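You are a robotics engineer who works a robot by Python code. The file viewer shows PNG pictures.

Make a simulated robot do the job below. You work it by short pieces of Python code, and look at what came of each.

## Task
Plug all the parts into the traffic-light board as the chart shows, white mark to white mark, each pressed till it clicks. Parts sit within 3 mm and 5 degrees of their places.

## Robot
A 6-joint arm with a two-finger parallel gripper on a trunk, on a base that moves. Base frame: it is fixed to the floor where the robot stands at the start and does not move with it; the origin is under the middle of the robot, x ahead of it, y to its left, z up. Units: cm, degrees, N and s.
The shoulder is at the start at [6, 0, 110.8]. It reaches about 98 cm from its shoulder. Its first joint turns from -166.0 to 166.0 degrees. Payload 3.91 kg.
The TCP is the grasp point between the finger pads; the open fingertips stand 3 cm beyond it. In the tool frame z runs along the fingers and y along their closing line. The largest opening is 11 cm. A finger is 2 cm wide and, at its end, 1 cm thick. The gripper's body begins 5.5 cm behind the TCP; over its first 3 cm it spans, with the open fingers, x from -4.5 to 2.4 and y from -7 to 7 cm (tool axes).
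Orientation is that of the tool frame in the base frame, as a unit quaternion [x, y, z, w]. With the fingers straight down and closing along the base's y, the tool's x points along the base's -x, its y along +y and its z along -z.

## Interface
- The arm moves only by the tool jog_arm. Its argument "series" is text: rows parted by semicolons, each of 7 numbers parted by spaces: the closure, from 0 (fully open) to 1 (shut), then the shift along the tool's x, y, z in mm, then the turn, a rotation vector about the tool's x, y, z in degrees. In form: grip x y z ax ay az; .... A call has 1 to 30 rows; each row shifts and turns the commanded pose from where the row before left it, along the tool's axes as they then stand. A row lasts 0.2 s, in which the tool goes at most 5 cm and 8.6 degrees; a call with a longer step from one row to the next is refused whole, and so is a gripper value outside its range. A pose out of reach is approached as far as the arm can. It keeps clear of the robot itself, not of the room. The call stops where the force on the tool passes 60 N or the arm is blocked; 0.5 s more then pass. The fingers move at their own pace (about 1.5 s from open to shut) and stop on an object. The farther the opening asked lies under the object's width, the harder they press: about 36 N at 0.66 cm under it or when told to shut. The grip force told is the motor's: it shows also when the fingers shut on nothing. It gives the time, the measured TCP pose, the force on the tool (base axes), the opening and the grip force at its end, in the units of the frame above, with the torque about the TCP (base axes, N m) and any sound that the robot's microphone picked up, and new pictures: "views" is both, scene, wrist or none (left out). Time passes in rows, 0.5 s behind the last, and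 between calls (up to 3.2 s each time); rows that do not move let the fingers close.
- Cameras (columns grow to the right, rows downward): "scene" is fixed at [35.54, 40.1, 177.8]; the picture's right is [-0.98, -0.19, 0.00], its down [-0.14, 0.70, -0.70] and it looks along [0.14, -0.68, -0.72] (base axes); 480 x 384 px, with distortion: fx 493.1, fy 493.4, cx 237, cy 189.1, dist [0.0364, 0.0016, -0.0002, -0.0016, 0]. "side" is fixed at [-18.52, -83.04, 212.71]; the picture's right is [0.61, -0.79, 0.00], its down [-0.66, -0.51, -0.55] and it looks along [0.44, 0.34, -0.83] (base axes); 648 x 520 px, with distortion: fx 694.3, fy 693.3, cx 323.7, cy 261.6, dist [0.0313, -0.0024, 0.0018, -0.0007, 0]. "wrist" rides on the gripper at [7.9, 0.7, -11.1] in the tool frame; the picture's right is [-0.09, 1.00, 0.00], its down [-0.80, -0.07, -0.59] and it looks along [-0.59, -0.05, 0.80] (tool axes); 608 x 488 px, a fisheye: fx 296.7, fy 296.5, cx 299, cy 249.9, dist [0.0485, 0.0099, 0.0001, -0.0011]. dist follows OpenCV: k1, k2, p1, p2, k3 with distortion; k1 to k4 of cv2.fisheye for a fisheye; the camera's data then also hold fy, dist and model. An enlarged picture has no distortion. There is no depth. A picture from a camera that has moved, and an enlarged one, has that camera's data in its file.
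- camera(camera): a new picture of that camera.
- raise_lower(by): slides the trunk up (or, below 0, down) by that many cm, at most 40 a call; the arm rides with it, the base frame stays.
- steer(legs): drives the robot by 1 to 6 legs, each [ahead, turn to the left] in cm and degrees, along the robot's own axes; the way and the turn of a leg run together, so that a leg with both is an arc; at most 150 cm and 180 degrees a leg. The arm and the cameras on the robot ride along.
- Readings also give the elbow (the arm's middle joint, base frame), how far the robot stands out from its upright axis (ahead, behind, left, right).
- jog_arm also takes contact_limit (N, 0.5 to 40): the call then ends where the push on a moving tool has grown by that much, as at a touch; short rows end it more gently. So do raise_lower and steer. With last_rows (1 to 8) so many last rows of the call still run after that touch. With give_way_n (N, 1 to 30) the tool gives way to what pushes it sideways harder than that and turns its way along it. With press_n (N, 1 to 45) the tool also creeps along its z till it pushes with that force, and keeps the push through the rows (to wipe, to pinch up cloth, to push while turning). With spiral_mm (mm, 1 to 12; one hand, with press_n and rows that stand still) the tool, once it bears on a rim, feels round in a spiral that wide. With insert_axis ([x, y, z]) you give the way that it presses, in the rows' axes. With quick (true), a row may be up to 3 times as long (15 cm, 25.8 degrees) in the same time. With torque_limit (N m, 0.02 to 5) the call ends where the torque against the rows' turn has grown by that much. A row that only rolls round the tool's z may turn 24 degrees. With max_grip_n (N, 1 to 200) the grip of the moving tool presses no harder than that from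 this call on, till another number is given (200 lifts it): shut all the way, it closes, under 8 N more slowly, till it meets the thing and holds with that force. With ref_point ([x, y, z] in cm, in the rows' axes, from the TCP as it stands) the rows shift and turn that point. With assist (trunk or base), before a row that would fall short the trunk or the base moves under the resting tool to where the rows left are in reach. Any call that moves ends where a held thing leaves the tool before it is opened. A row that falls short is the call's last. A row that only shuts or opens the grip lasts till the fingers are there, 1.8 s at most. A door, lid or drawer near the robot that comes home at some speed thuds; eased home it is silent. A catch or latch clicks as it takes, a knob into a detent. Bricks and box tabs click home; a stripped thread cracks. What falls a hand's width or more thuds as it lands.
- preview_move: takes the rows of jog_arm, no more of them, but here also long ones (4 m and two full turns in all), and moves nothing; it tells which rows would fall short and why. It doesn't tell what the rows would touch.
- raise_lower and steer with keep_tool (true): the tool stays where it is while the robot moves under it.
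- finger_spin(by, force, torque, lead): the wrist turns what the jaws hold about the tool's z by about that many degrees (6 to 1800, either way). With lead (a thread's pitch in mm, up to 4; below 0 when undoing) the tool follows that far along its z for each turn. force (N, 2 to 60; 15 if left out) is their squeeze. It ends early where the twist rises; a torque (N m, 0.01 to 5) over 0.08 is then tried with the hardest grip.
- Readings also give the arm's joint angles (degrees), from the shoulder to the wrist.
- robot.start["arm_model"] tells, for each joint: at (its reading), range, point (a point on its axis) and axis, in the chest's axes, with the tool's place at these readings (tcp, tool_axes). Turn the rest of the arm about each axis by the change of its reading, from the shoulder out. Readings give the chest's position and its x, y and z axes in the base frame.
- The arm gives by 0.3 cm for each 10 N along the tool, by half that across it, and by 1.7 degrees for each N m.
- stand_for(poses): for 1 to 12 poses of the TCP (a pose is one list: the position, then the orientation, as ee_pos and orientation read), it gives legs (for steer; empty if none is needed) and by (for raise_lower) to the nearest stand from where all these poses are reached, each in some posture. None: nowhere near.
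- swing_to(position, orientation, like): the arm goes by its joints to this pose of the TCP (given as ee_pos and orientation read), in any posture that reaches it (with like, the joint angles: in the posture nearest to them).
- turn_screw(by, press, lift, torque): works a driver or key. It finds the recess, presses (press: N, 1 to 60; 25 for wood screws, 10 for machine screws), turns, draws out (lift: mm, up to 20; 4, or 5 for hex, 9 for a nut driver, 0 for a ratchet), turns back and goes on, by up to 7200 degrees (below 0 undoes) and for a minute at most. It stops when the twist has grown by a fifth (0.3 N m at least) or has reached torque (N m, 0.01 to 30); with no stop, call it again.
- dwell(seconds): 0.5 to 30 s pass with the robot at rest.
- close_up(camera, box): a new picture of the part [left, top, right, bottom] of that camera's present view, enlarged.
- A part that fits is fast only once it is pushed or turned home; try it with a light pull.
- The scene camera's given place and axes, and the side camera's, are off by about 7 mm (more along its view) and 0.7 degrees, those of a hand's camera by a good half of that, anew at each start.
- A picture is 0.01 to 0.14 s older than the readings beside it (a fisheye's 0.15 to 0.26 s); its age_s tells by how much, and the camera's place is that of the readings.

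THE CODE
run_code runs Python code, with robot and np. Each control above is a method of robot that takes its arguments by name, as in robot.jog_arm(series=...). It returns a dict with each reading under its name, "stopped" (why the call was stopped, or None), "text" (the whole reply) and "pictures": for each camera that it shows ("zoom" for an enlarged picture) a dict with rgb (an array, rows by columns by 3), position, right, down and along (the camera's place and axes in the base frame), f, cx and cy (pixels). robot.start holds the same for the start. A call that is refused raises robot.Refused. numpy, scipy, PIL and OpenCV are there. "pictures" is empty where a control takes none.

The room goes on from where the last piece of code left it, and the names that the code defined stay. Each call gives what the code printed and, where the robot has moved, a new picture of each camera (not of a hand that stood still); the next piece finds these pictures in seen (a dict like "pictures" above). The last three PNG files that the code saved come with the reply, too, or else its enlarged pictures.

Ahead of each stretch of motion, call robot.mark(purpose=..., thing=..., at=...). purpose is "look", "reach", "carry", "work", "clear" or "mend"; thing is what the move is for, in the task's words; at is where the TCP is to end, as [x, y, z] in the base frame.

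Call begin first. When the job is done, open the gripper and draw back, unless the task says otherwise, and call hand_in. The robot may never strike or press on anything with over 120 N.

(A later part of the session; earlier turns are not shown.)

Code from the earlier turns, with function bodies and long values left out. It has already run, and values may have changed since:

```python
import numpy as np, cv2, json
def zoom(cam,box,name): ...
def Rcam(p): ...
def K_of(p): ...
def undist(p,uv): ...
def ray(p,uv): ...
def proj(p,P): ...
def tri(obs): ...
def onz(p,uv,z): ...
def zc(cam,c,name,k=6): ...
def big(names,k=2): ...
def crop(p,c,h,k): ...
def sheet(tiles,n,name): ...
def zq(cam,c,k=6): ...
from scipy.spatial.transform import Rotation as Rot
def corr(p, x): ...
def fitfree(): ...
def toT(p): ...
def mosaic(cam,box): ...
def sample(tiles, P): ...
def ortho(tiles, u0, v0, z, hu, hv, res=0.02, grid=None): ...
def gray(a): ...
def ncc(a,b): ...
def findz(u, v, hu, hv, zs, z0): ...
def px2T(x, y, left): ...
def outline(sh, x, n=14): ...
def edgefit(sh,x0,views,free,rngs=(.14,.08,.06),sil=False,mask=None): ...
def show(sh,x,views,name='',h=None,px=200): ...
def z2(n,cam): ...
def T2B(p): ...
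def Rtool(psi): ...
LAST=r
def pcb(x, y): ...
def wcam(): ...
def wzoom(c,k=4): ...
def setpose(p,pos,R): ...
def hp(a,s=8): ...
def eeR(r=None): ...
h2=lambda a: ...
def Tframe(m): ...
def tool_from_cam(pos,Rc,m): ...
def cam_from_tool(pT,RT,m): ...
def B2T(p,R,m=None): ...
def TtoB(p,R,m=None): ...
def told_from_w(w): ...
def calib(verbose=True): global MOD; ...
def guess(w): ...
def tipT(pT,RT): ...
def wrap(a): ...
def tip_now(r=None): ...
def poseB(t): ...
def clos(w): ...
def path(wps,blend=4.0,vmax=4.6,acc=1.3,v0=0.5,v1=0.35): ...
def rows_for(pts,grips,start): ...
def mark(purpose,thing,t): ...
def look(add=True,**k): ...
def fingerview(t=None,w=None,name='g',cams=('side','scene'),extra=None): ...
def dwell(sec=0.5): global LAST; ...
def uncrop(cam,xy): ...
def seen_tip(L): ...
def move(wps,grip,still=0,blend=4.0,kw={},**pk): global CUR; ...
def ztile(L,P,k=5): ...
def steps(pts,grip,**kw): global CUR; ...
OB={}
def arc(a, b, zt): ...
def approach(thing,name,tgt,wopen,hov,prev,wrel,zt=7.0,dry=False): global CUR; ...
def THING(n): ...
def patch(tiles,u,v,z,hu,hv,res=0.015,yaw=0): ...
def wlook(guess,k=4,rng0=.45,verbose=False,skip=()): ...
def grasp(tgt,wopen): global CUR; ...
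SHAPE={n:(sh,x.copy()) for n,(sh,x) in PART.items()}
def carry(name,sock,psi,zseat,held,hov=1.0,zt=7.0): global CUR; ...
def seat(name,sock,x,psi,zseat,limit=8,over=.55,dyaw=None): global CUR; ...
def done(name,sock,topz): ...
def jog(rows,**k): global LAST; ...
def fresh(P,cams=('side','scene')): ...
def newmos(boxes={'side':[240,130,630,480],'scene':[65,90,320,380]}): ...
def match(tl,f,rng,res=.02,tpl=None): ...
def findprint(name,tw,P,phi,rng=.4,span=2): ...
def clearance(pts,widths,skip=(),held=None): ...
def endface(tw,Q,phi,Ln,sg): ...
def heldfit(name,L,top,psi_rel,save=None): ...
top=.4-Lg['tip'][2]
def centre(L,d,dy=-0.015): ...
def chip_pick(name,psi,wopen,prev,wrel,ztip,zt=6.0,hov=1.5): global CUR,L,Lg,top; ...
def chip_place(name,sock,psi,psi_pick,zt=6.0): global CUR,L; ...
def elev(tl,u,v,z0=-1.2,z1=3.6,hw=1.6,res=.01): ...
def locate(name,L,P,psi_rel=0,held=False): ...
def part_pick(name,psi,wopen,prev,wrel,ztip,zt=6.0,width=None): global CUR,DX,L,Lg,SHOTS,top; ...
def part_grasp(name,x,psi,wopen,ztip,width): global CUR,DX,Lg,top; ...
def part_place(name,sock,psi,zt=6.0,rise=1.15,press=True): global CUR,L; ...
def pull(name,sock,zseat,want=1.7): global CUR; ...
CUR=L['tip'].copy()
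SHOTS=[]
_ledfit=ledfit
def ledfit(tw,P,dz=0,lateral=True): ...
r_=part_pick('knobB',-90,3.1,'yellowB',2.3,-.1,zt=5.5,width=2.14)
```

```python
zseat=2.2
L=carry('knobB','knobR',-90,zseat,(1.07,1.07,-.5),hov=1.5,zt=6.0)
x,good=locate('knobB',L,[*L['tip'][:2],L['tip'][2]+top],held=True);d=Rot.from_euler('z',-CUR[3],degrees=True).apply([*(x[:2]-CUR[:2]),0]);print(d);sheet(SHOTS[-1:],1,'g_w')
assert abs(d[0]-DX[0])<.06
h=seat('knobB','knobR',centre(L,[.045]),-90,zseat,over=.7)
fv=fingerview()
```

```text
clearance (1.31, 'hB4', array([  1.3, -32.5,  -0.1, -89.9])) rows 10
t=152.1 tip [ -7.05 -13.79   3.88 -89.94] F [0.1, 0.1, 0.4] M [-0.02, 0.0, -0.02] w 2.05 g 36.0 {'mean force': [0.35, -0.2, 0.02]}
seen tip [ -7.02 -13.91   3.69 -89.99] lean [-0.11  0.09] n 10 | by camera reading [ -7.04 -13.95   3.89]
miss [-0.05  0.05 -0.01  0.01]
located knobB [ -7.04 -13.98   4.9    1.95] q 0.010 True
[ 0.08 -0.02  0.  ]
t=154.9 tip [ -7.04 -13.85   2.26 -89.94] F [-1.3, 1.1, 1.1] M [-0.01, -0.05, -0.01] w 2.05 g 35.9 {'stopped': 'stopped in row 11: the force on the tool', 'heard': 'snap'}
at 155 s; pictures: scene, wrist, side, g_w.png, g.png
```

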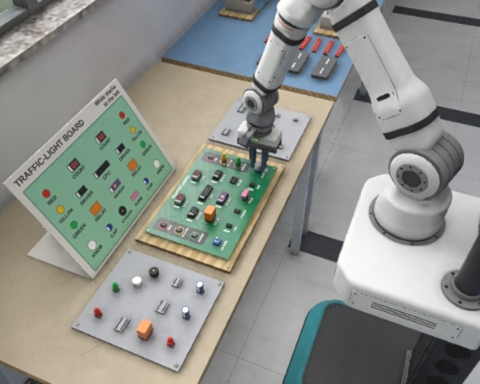

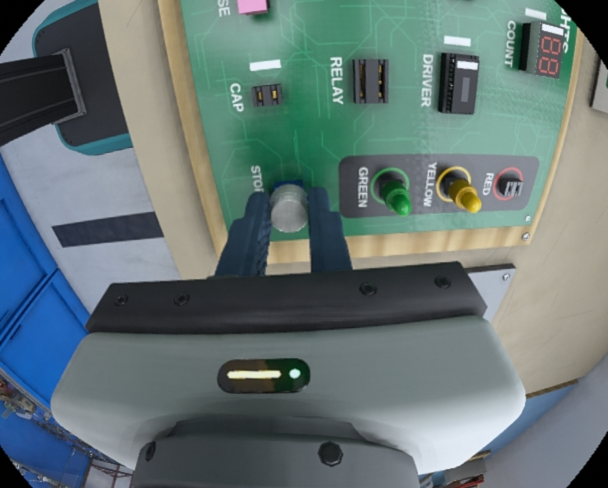

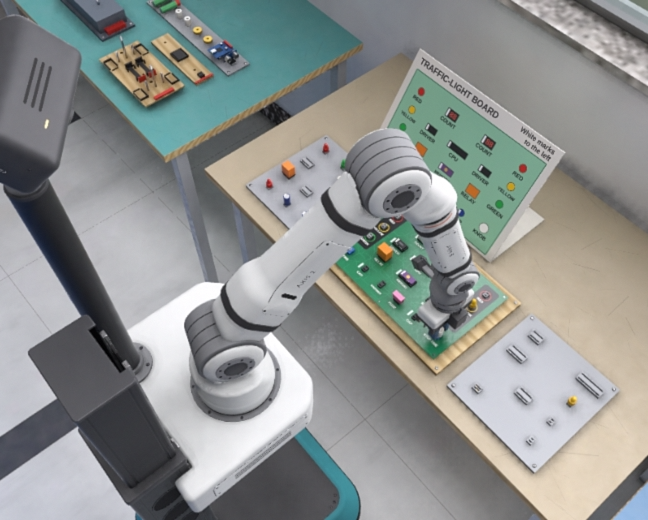

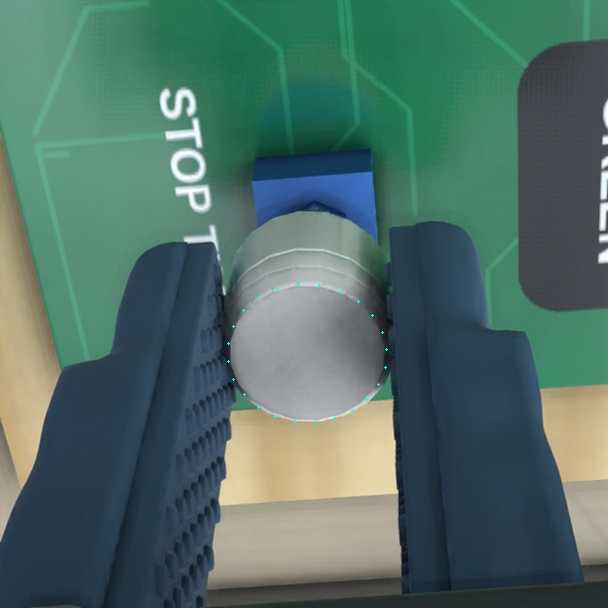

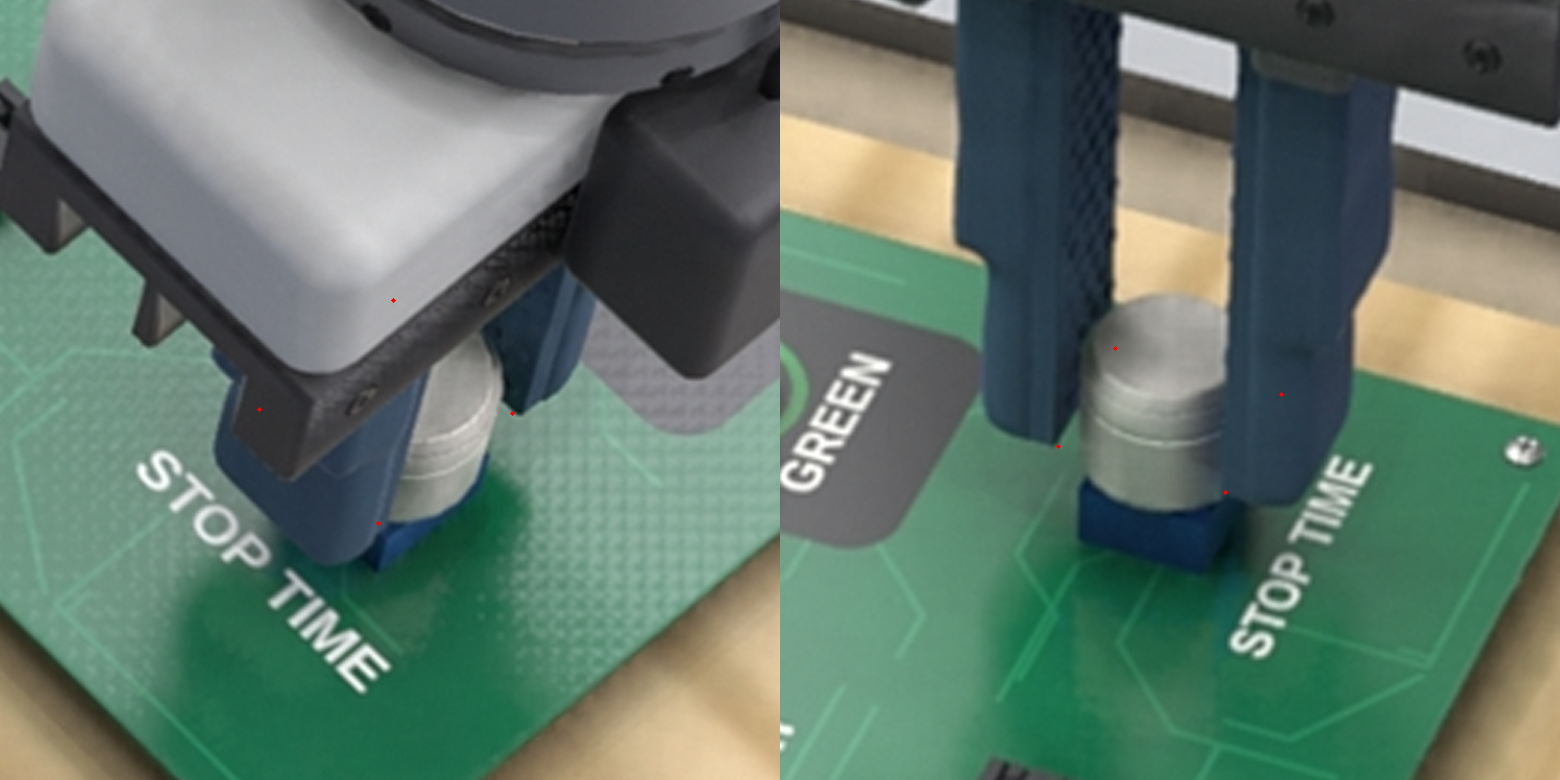

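```python
ok,L=pull('knobB','knobR',2.17)
if ok:
    KRISE=L['tip'][2]-(1.1-top);print('knob rise',KRISE);done('knobB','knobR',1.1+KRISE)
    if part_pick('yellowA',-90,2.5,'knobB',2.9,.35,zt=5.8,width=1.48): print(part_place('yellowA','yellowL',-90,zt=6.5,rise=1.17))
```

```text
t=155.8 tip [ -7.04 -13.85   2.25 -90.11] F [-2.7, 2.2, -2.4] M [0.05, 0.02, -0.04] w 2.05 g 35.8 {'mean force': [-2.91, 1.25, -2.14]}
seen tip [ -6.97 -13.93   2.13 -90.03] lean [-0.18  0.13] n 10 | by camera reading [ -7.06 -13.89   2.25]
HOLDS tip z 2.13 for 2.17, rose -0.01 of 0.10
knob rise 2.232855317553684
clearance (2.77, 'hB2', array([  3. , -41.4,   0.4, -90. ])) rows 11
t=156.6 tip [ -6.71 -13.82   2.33 -90.43] F [-0.1, -1.0, -0.1] M [0.01, -0.01, -0.04] w 2.93 g 0.1 {'mean force': [-1.09, 0.7, -1.1]}
t=159.3 tip [  2.93 -41.43   3.07 -90.43] F [0.0, -0.3, 0.2] M [0.0, -0.04, -0.01] w 2.55 g 0.1 {'mean force': [-0.01, -0.15, -0.23]}
[('TR_c', 0.69, 0.002), ('TR_d', 0.96, 0.004), ('hB2', 0.97, 0.006), ('hB4', 0.91, 0.005)]
seen tip [  3.04 -41.53   3.03 -90.42] lean [-0.12 -0.  ] n 4 | by camera reading [  2.86 -41.62   3.08]
miss [ 0.04 -0.13 -0.02 -0.42]
located yellowA [  2.98 -41.39   2.45   1.48] q -0.027 True
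t=161.3 tip [  2.87 -41.36   0.32 -89.94] F [-0.3, -0.7, 0.9] M [0.0, -0.02, -0.01] w 1.37 g 35.7 {'mean force': [0.21, -0.33, 0.22]}
[('TR_c', 0.67, 0.002), ('TR_d', 0.93, 0.006), ('hB2', 0.98, 0.006), ('hB4', 0.9, 0.005)]
seen tip [  2.93 -41.4    0.27 -89.92] lean [-0.14  0.02] n 4 | by camera reading [  2.73 -41.43   0.56]
located yellowA [  2.92 -41.4    2.45   1.48] q -0.020 True
top 2.181459818985954 off the pads [ 0.   -0.01]
clearance (1.99, 'yellowB', array([  3.3, -14.8,   6.5, -90. ])) rows 18
t=165.4 tip [  3.48  14.08   2.58 -89.94] F [-0.5, 0.5, 0.4] M [0.01, -0.03, -0.01] w 1.37 g 35.4 {'mean force': [0.26, -0.18, -0.27]}
seen tip [  3.57  14.08   2.61 -89.98] lean [-0.27  0.12] n 9 | by camera reading [ 3.54 14.04  2.55]
miss [-0.05  0.12  0.18  0.02]
located yellowA [ 3.55 14.06  4.8   1.48] q 0.014 True
off the pads now [ 0.02 -0.01]
t=167.8 tip [  3.69  13.96   1.52 -89.94] F [0.1, 0.0, 0.7] M [-0.04, 0.06, -0.02] w 1.37 g 35.6 {'stopped': 'stopped in row 9: the force on the tool ', 'heard': 'snap'}
t=168.7 tip [  3.69  13.96   1.52 -89.94] F [-0.9, -0.1, 0.8] M [-0.01, 0.05, -0.02] w 1.37 g 35.9 {'mean force': [-0.12, -0.24, 0.74]}
seen tip [  3.6   13.91   1.42 -89.98] lean [-0.31 -0.01] n 7 | by camera reading [ 3.64 13.83  1.53]
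CHECK tip z 1.42 for 1.44, rose 0.00 of 0.08
False
at 169 s; pictures: scene, wrist, side, g_w.png, g.png
```

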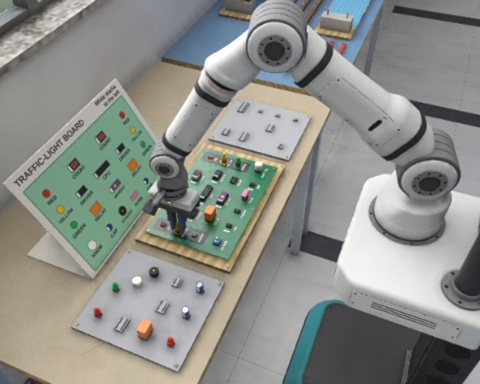

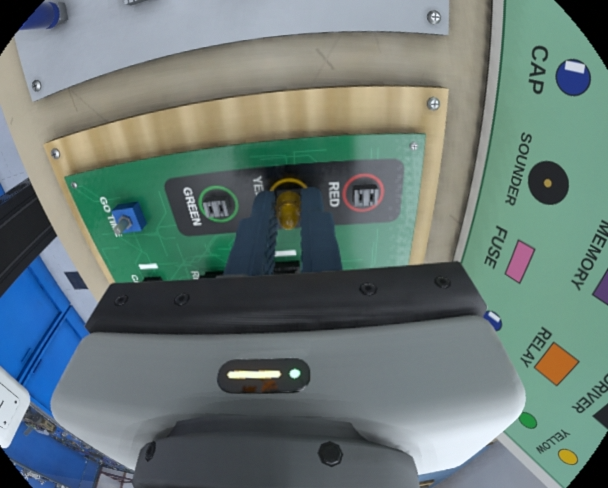

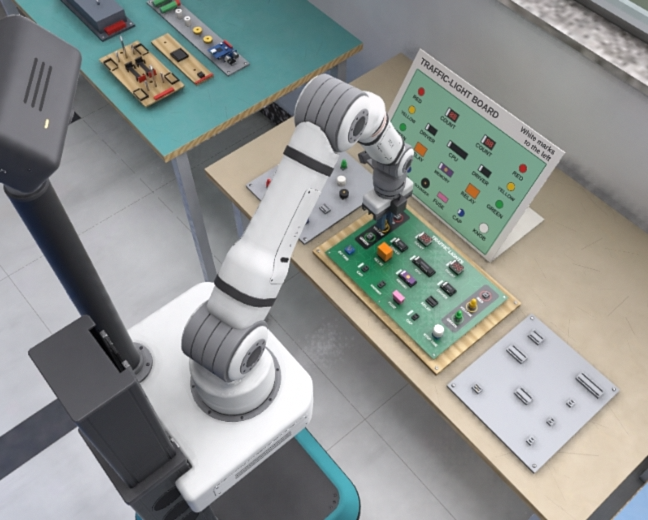

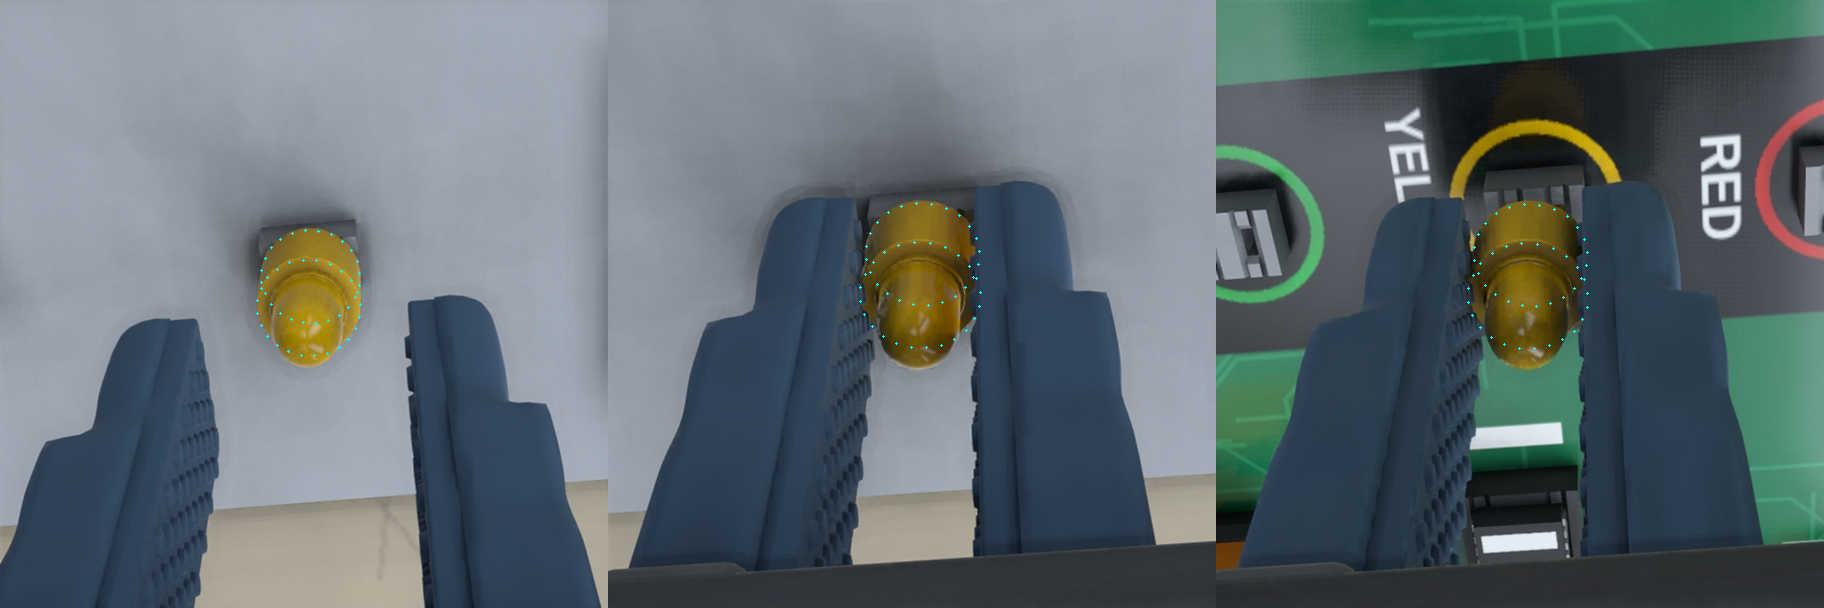

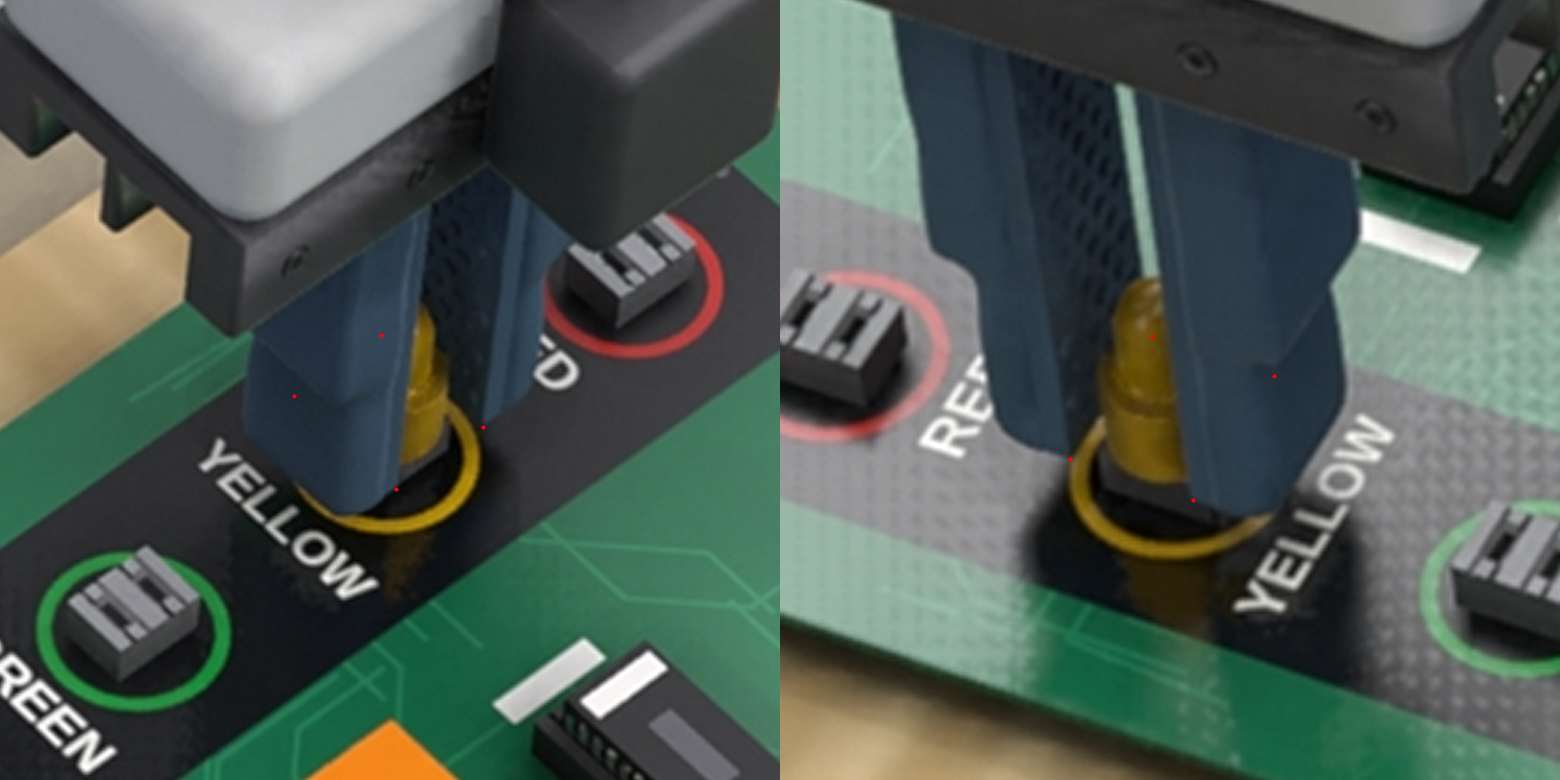

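```python
def pull(name,sock,zseat,want=1.4):
    global CUR
    z0=LAST['ee_pos'][2];f0=LAST.get('mean force',LAST['force'])[2];tot=0
    for k in range(3):
        dz=np.clip((f0+want)*.4,.6,3.5);tot+=dz
        r=jog('1 0 0 %.2f 0 0 0; 1 0 0 0 0 0 0; 1 0 0 0 0 0 0; 1 0 0 0 0 0 0'%-dz);f0=r['mean force'][2]
        if f0<-.8 or r.get('heard') or r['ee_pos'][2]-z0>=.04: break
    L=look(skip=(name,),add=False);ok=f0<-.8 and abs(L['tip'][2]-zseat)<.1 and not r.get('heard') and r['ee_pos'][2]-z0<.04
    print('HOLDS' if ok else 'CHECK','tip z %.2f for %.2f, rose %.2f of %.2f'%(L['tip'][2],zseat,r['ee_pos'][2]-z0,tot/10));CUR=L['tip']+[0,0,-f0*.04,0];return ok,L
ok,L=pull('yellowA','yellowL',1.44)
if ok:
    done('yellowA','yellowL',3.62)
    if part_pick('greenA',-90,2.5,'yellowA',2.3,.35,zt=5.5,width=1.48): print(part_place('greenA','greenL',-90,zt=5.5,rise=1.17))
```

```text
t=169.6 tip [  3.69  13.96   1.52 -89.94] F [-0.3, 0.1, -1.1] M [-0.01, 0.06, 0.0] w 1.37 g 35.9 {'mean force': [-0.08, 0.22, -1.86]}
seen tip [  3.6   13.91   1.42 -89.98] lean [-0.35  0.01] n 7 | by camera reading [ 3.64 13.82  1.53]
HOLDS tip z 1.42 for 1.44, rose 0.00 of 0.09
clearance (1.56, 's_greenL', array([  3.6,  13.9,   1.5, -90. ])) rows 10
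t=170.4 tip [  3.64  13.99   1.5  -89.94] F [0.3, -0.4, -0.5] M [0.0, 0.0, -0.01] w 2.36 g 0.1 {'mean force': [-0.23, 0.23, -0.66]}
t=172.9 tip [  9.01  34.51   3.22 -89.94] F [-0.4, -0.2, -0.6] M [0.0, -0.02, 0.0] w 2.56 g 0.1 {'mean force': [-0.02, 0.4, -0.12]}
[('hA1', 0.9, 0.009), ('hA2', 0.84, 0.011)]
seen tip [  8.9   34.48   3.15 -90.12] lean [-0.23  0.07] n 2 | by camera reading [ 8.98 34.38  3.17]
miss [-0.09  0.08  0.1  -0.12]
located greenA [ 8.97 34.38  2.45  1.48] q -0.037 True
t=175.1 tip [  9.04  34.58   0.21 -89.78] F [0.1, 1.3, 0.2] M [-0.04, -0.03, 0.0] w 1.36 g 36.9 {'mean force': [-0.23, -0.31, 0.35]}
[('hA1', 0.89, 0.007), ('hA2', 0.82, 0.008)]
seen tip [  8.95  34.36   0.27 -89.84] lean [-0.18  0.01] n 2 | by camera reading [ 8.99 34.16  0.31]
located greenA [ 8.91 34.4   2.43  1.48] q -0.048 True
top 2.1612740836370734 off the pads [-0.04 -0.03]
clearance (1.86, 'knobA', array([  8.9,  34.4,   0.3, -89.8])) rows 10
t=177.6 tip [ -0.6   14.03   2.44 -89.78] F [-0.1, -0.8, 0.0] M [0.03, 0.02, 0.01] w 1.36 g 35.6 {'mean force': [0.41, 0.1, 0.04]}
seen tip [ -0.68  13.89   2.44 -89.74] lean [-0.27  0.07] n 9 | by camera reading [-0.79 14.01  2.4 ]
miss [ 0.09 -0.07 -0.02  0.26]
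located greenA [-0.9  13.07  4.6   1.48] q 1.520 False
off the pads now [ 0.82 -0.22]
t=179.8 tip [ -0.77  13.96   1.68 -89.78] F [-1.3, 0.6, 0.8] M [-0.02, -0.02, 0.02] w 1.36 g 35.4 {'stopped': 'stopped in row 8: the force on the tool ', 'heard': 'snap'}
t=180.7 tip [ -0.77  13.96   1.68 -89.78] F [-0.8, -0.3, -1.5] M [-0.01, 0.02, 0.03] w 1.36 g 35.8 {'mean force': [0.1, -0.12, -2.22]}
seen tip [ -0.78  13.9    1.49 -89.78] lean [-0.29  0.02] n 8 | by camera reading [-0.75 14.04  1.63]
HOLDS tip z 1.49 for 1.46, rose 0.00 of 0.09
True
at 181 s; pictures: scene, wrist, side, g_w.png, g.png
```

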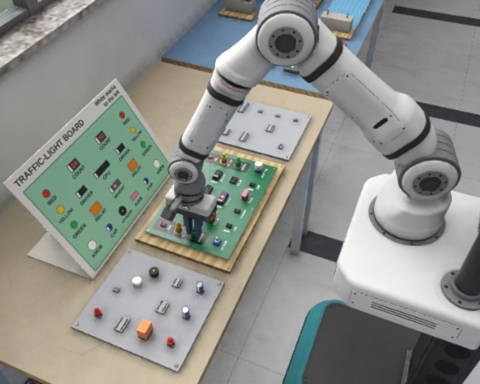

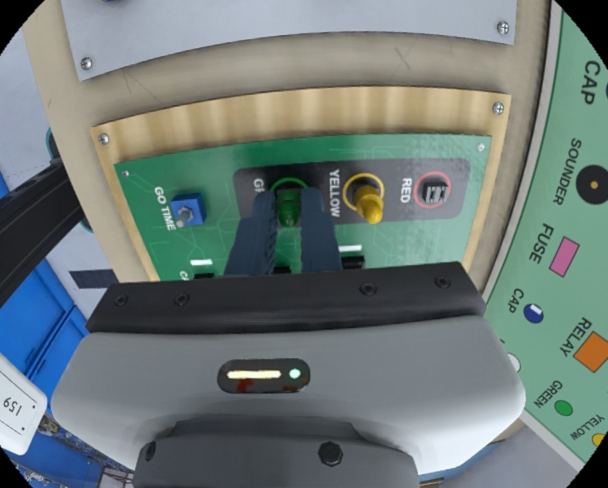

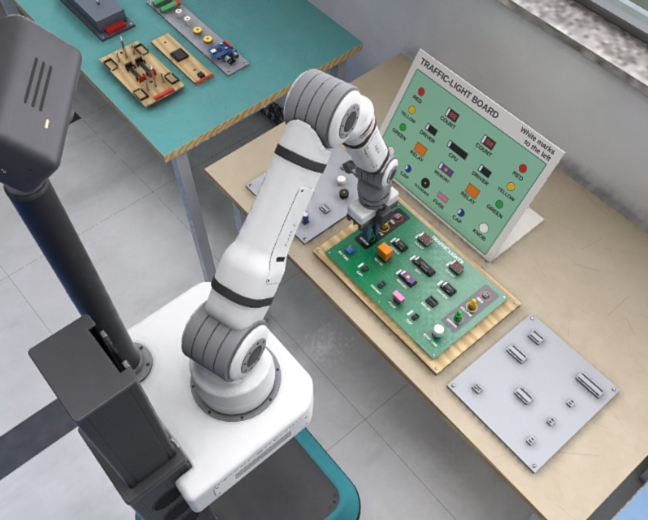

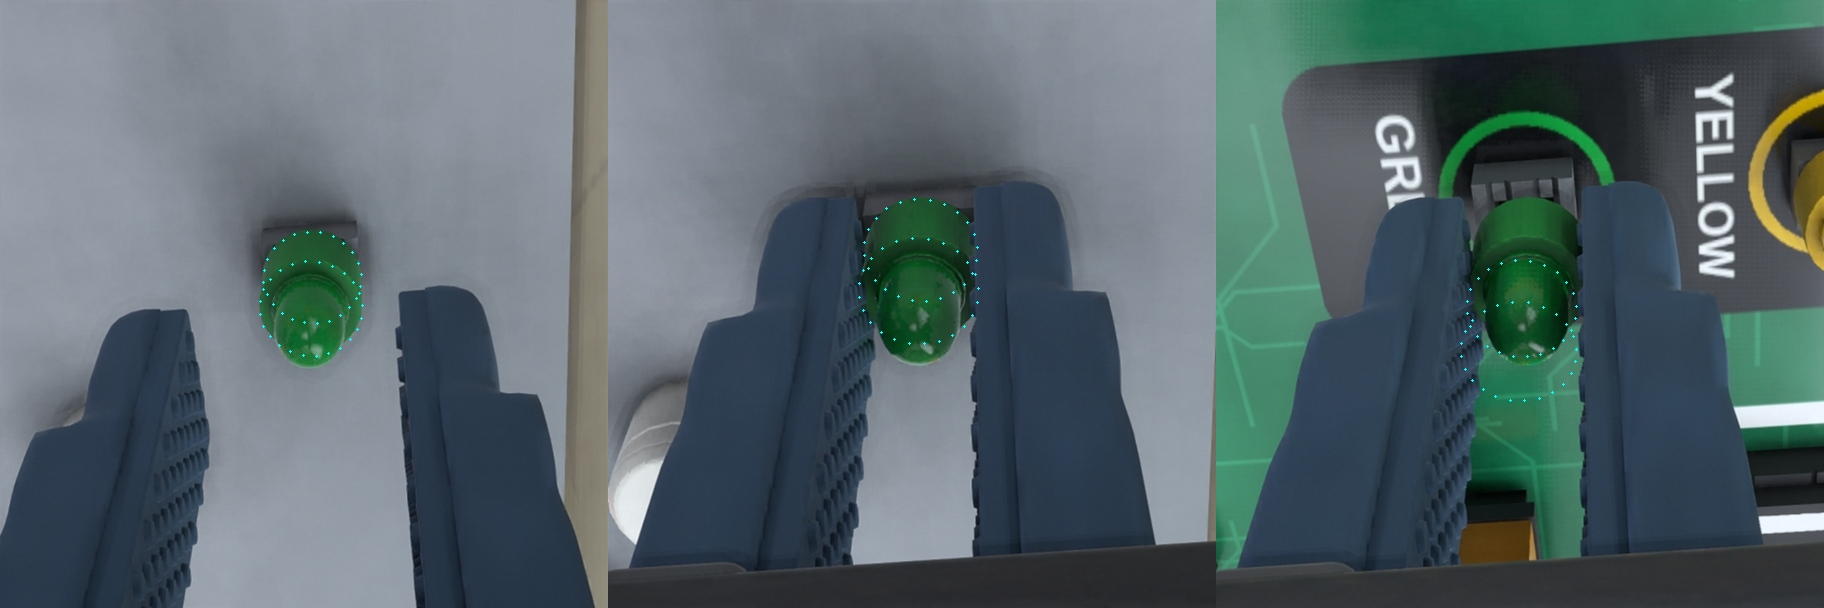

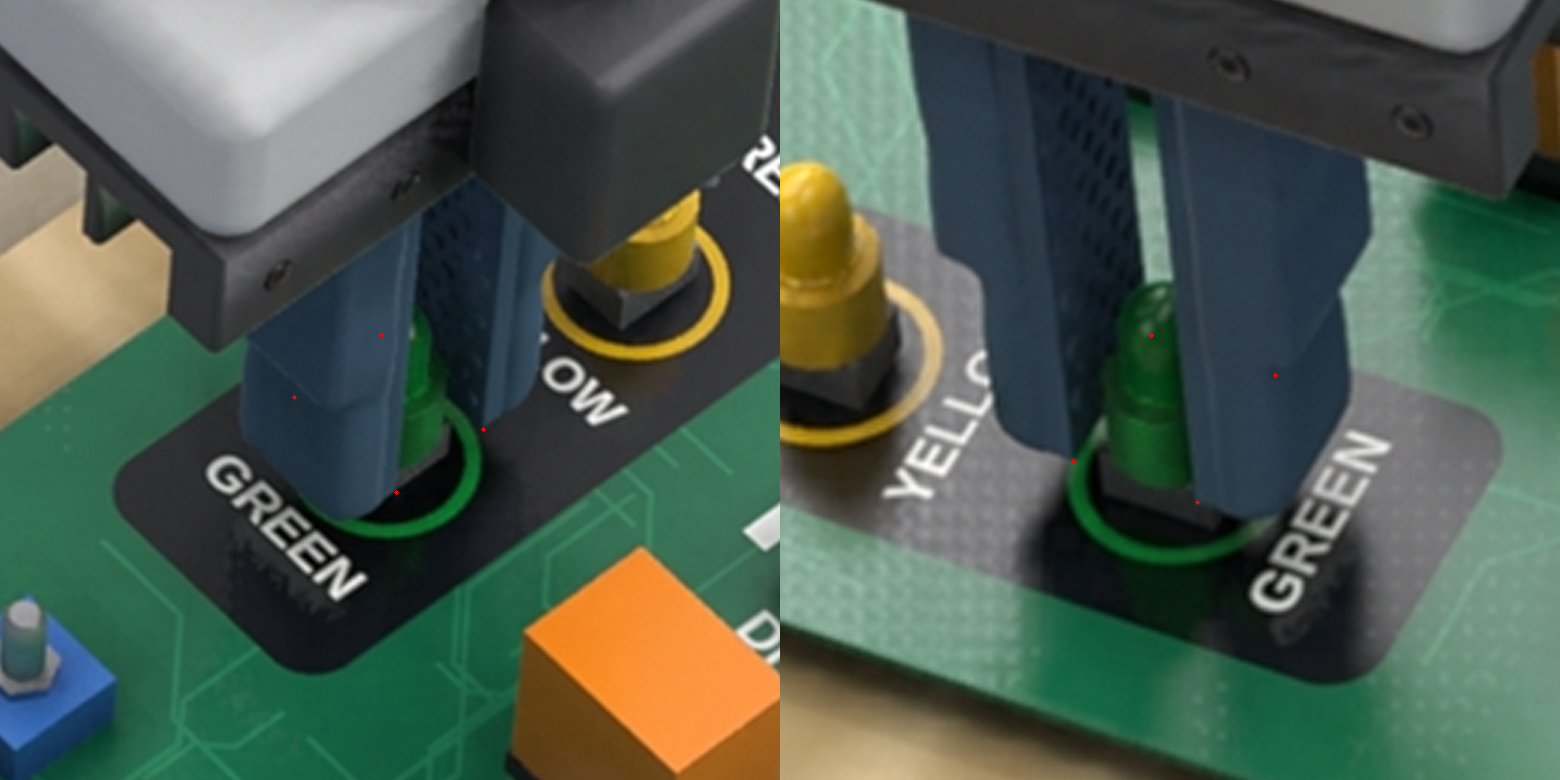

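```python
if part_pick('redA',-90,2.5,'greenA',2.3,.35,zt=5.8,width=1.48): print(part_place('redA','redL',-90,zt=5.5,rise=1.17))
```

```text
clearance (1.25, 'yellowA', array([ -0.8,  13.9,   1.6, -89.8])) rows 11
t=181.3 tip [ -0.66  13.96   1.58 -90.36] F [0.1, -1.1, 0.9] M [-0.02, 0.0, -0.01] w 2.35 g 0.2 {'mean force': [-0.32, 0.19, -1.08]}
t=184.2 tip [  9.18  41.44   3.06 -90.27] F [0.3, -0.6, -1.1] M [0.01, 0.01, 0.01] w 2.55 g 0.2 {'mean force': [0.32, 0.05, -0.09]}
[('TL_a', 0.86, 0.02), ('TL_b', 0.84, 0.016), ('hA1', 0.88, 0.054)]
seen tip [  9.12  41.4    3.11 -90.29] lean [-0.13  0.07] n 3 | by camera reading [ 9.23 41.35  3.11]
miss [ 0.13  0.02  0.06 -0.29]
located redA [ 8.98 41.36  2.45  1.48] q -0.033 True
t=186.4 tip [  9.02  41.62   0.32 -89.94] F [0.4, 0.5, -0.4] M [0.0, -0.02, -0.03] w 1.34 g 36.0 {'mean force': [0.06, -0.25, -0.36]}
[('TL_a', 0.85, 0.018), ('hA1', 0.87, 0.016)]
seen tip [  8.98  41.36   0.31 -90.01] lean [0.07 0.12] n 2 | by camera reading [ 8.92 41.17  0.32]
located redA [ 8.94 41.38  2.45  1.48] q -0.045 True
top 2.13805736447511 off the pads [-0.02 -0.04]
clearance (1.97, 'yellowA', array([  8. ,  14. ,   2.5, -90. ])) rows 11
t=189.2 tip [  8.04  13.97   2.56 -89.94] F [-0.6, 0.5, -0.1] M [-0.02, -0.02, 0.01] w 1.34 g 35.7 {'mean force': [0.42, 0.16, -0.27]}
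seen tip [  7.99  13.8    2.47 -89.8 ] lean [-0.06  0.18] n 5 | by camera reading [ 7.99 13.83  2.58]
miss [-0.02 -0.16 -0.01  0.2 ]
located redA [ 7.96 13.81  4.61  1.48] q -0.018 True
off the pads now [-0.01 -0.03]
t=191.3 tip [  7.94  14.05   1.55 -90.36] F [-2.5, -1.9, 2.7] M [-0.12, 0.01, 0.02] w 1.34 g 35.7 {'stopped': 'stopped in row 8: the force on the tool ', 'heard': 'snap'}
t=192.2 tip [  7.94  14.05   1.55 -90.36] F [-1.8, -3.3, -0.7] M [-0.08, 0.03, -0.03] w 1.34 g 36.0 {'mean force': [-2.81, -2.91, -0.89]}
[('B_a', 0.9, 0.002), ('P_a', 0.69, 0.005), ('tyelL', 0.95, 0.001)]
seen tip [  7.98  13.91   1.47 -90.37] lean [-0.1  -0.08] n 3 | by camera reading [ 7.92 13.84  1.45]
HOLDS tip z 1.47 for 1.48, rose 0.00 of 0.16
True
at 192 s; pictures: scene, wrist, side, g_w.png, g.png
```

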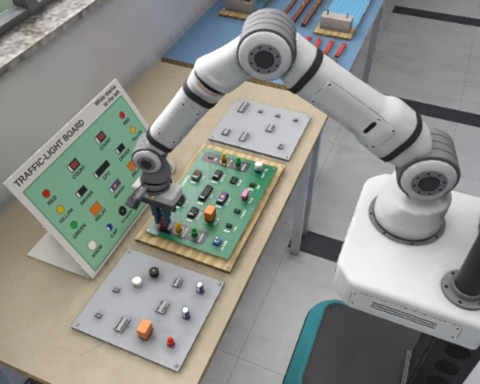

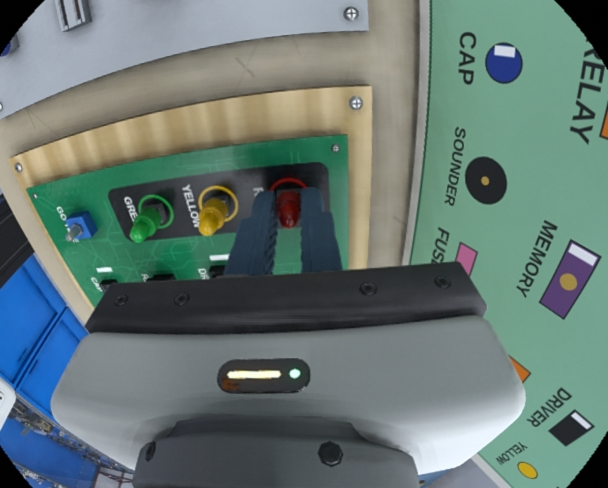

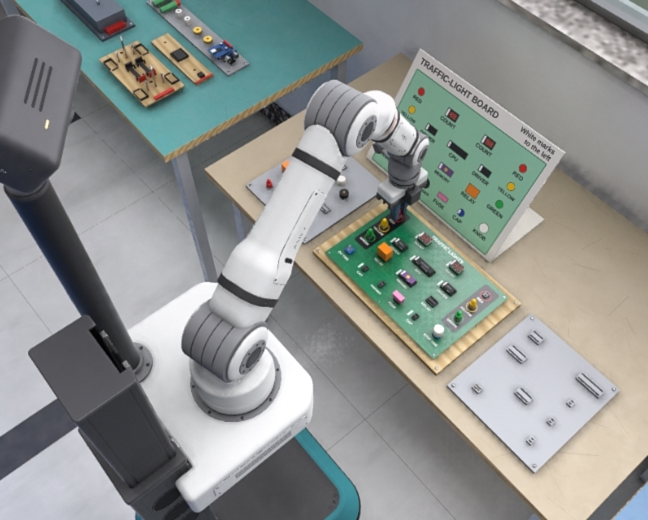

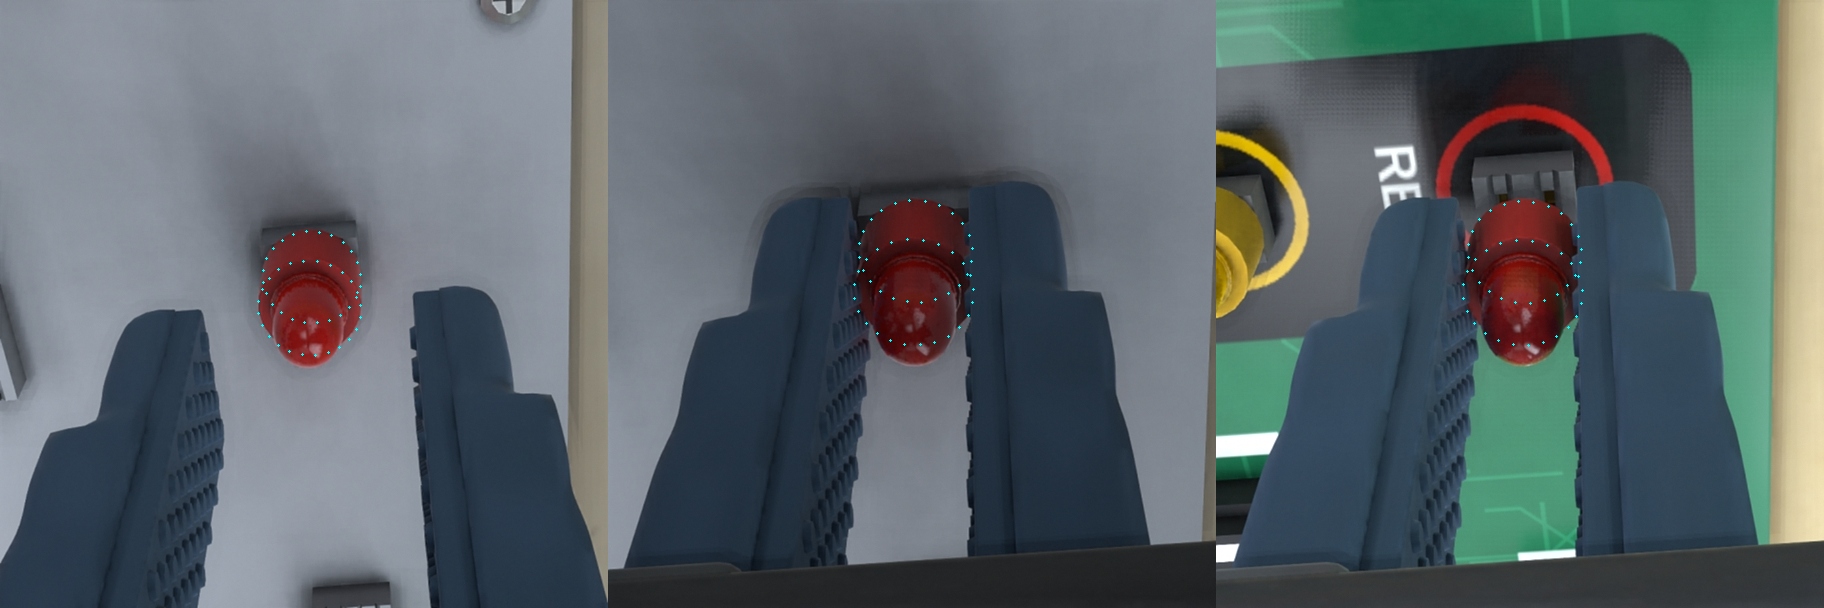

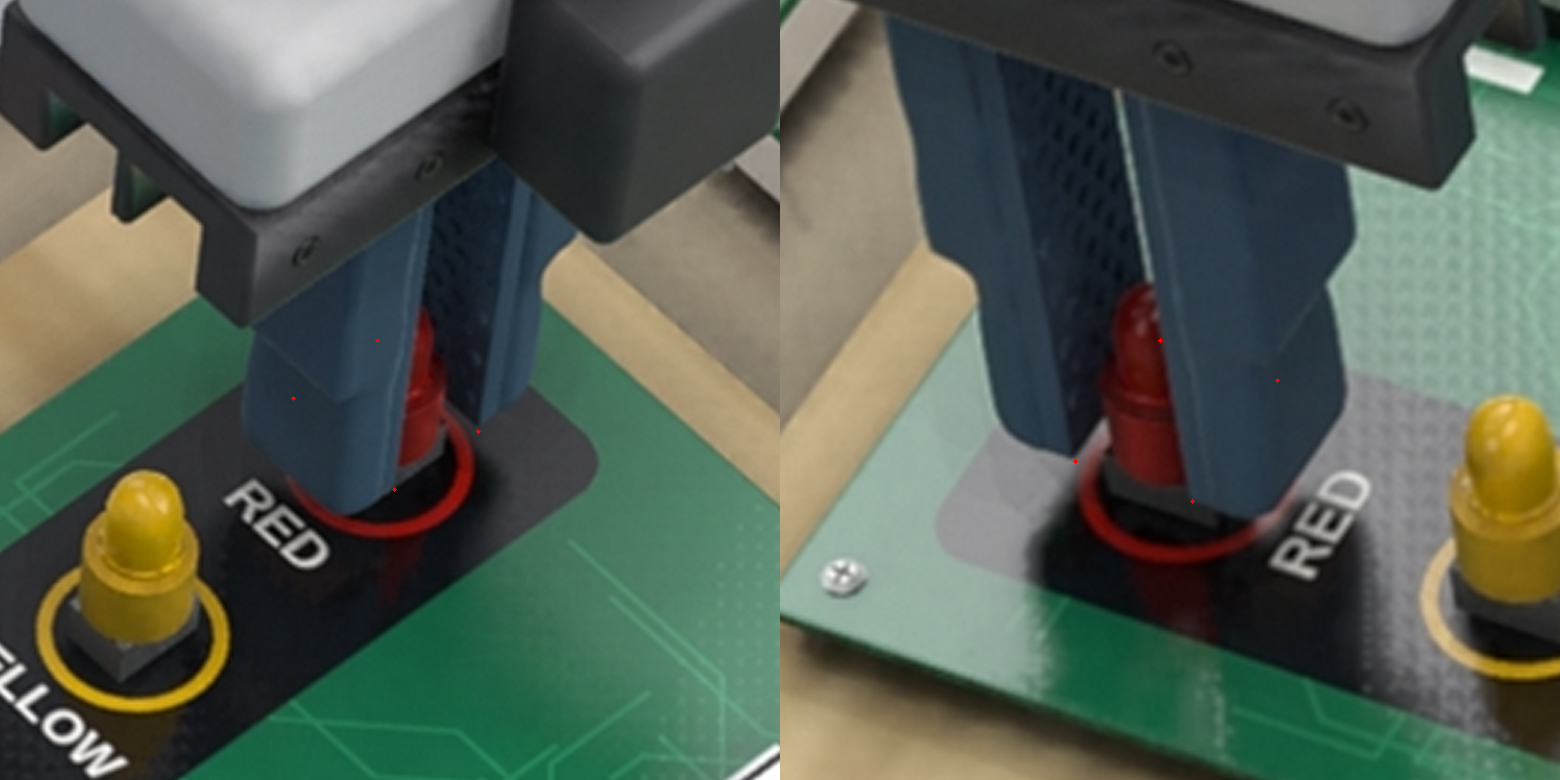

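```python
if part_pick('knobA',-90,3.1,'redA',2.3,-.1,zt=5.5,width=2.14):
    zseat=CUR[2]+KRISE
    L=carry('knobA','knobL',-90,zseat,(1.07,1.07,-.5),hov=1.55,zt=6.0)
    x,good=locate('knobA',L,[*L['tip'][:2],L['tip'][2]+top],held=True);d=Rot.from_euler('z',-CUR[3],degrees=True).apply([*(x[:2]-CUR[:2]),0]);print(d);sheet(SHOTS,3,'g_w')
    assert abs(d[0]-DX[0])<.06
    h=seat('knobA','knobL',centre(L,[d[0]-.04]),-90,zseat,over=.65)
    if h:
        ok,L=pull('knobA','knobL',zseat)
        if ok: done('knobA','knobL',1.1+KRISE)
    fv=fingerview()
```

```text
clearance (1.19, 'yellowA', array([  8. ,  13.9,   1.5, -90.4])) rows 9
t=193.2 tip [  7.96  14.06   1.52 -90.36] F [-0.1, -0.2, -0.2] M [-0.02, 0.01, 0.01] w 2.35 g 0.1 {'mean force': [-0.59, -0.05, 0.56]}
t=195.5 tip [  5.26  31.31   1.83 -89.78] F [0.5, -0.4, 0.4] M [0.03, -0.02, 0.0] w 3.14 g 0.1 {'mean force': [0.2, 0.33, -0.13]}
[('hA1', 0.84, 0.008), ('hA2', 0.87, 0.01), ('sounder', 0.97, 0.003)]
seen tip [  5.32  31.3    1.92 -89.86] lean [ 0.06 -0.07] n 3 | by camera reading [ 5.25 31.15  1.95]
miss [0.01 0.2  0.22 0.14]
located knobA [ 5.32 31.11  1.1   1.95] q 0.016 True
t=197.4 tip [  5.4   30.98  -0.18 -89.78] F [-0.9, -0.9, -0.5] M [0.02, -0.02, -0.01] w 2.07 g 35.9 {'mean force': [-0.04, 0.0, 0.07]}
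[('hA2', 0.86, 0.002)]
seen tip [  5.33  31.04  -0.19 -89.8 ] lean [-0.01 -0.07] n 1 | by camera reading [ 5.36 31.   -0.22]
located knobA [ 5.32 31.11  1.07  1.95] q 0.011 True
top 1.2663471993015578 off the pads [-0.08 -0.  ]
clearance (1.45, 'sounder', array([  5.3,  31. ,   1.1, -89.8])) rows 10
t=200.1 tip [ -7.02  14.03   3.54 -90.27] F [0.3, 0.7, -0.2] M [-0.01, 0.04, 0.02] w 2.07 g 36.1 {'mean force': [0.23, -0.37, -0.02]}
seen tip [ -7.02  13.91   3.6  -90.3 ] lean [-0.32 -0.04] n 9 | by camera reading [-7.07 13.93  3.59]
miss [-0.05 -0.05 -0.02 -0.3 ]
located knobA [-7.02 13.99  4.86  1.95] q 0.011 True
[-0.08 -0.    0.  ]
t=202.8 tip [ -6.91  14.06   2.13 -89.78] F [-1.4, -0.7, 0.9] M [-0.05, -0.09, -0.02] w 2.07 g 36.0 {'stopped': 'stopped in row 11: the force on the tool', 'heard': 'snap'}
t=203.6 tip [ -6.91  14.06   2.13 -89.69] F [-2.7, -0.3, -2.8] M [0.0, -0.11, 0.04] w 2.07 g 36.1 {'mean force': [-2.87, -0.91, -1.81]}
seen tip [ -6.95  13.84   2.11 -89.76] lean [0.   0.01] n 7 | by camera reading [-6.97 13.8   2.13]
HOLDS tip z 2.11 for 2.07, rose 0.00 of 0.09
at 204 s; pictures: scene, wrist, side, g_w.png, g.png
```

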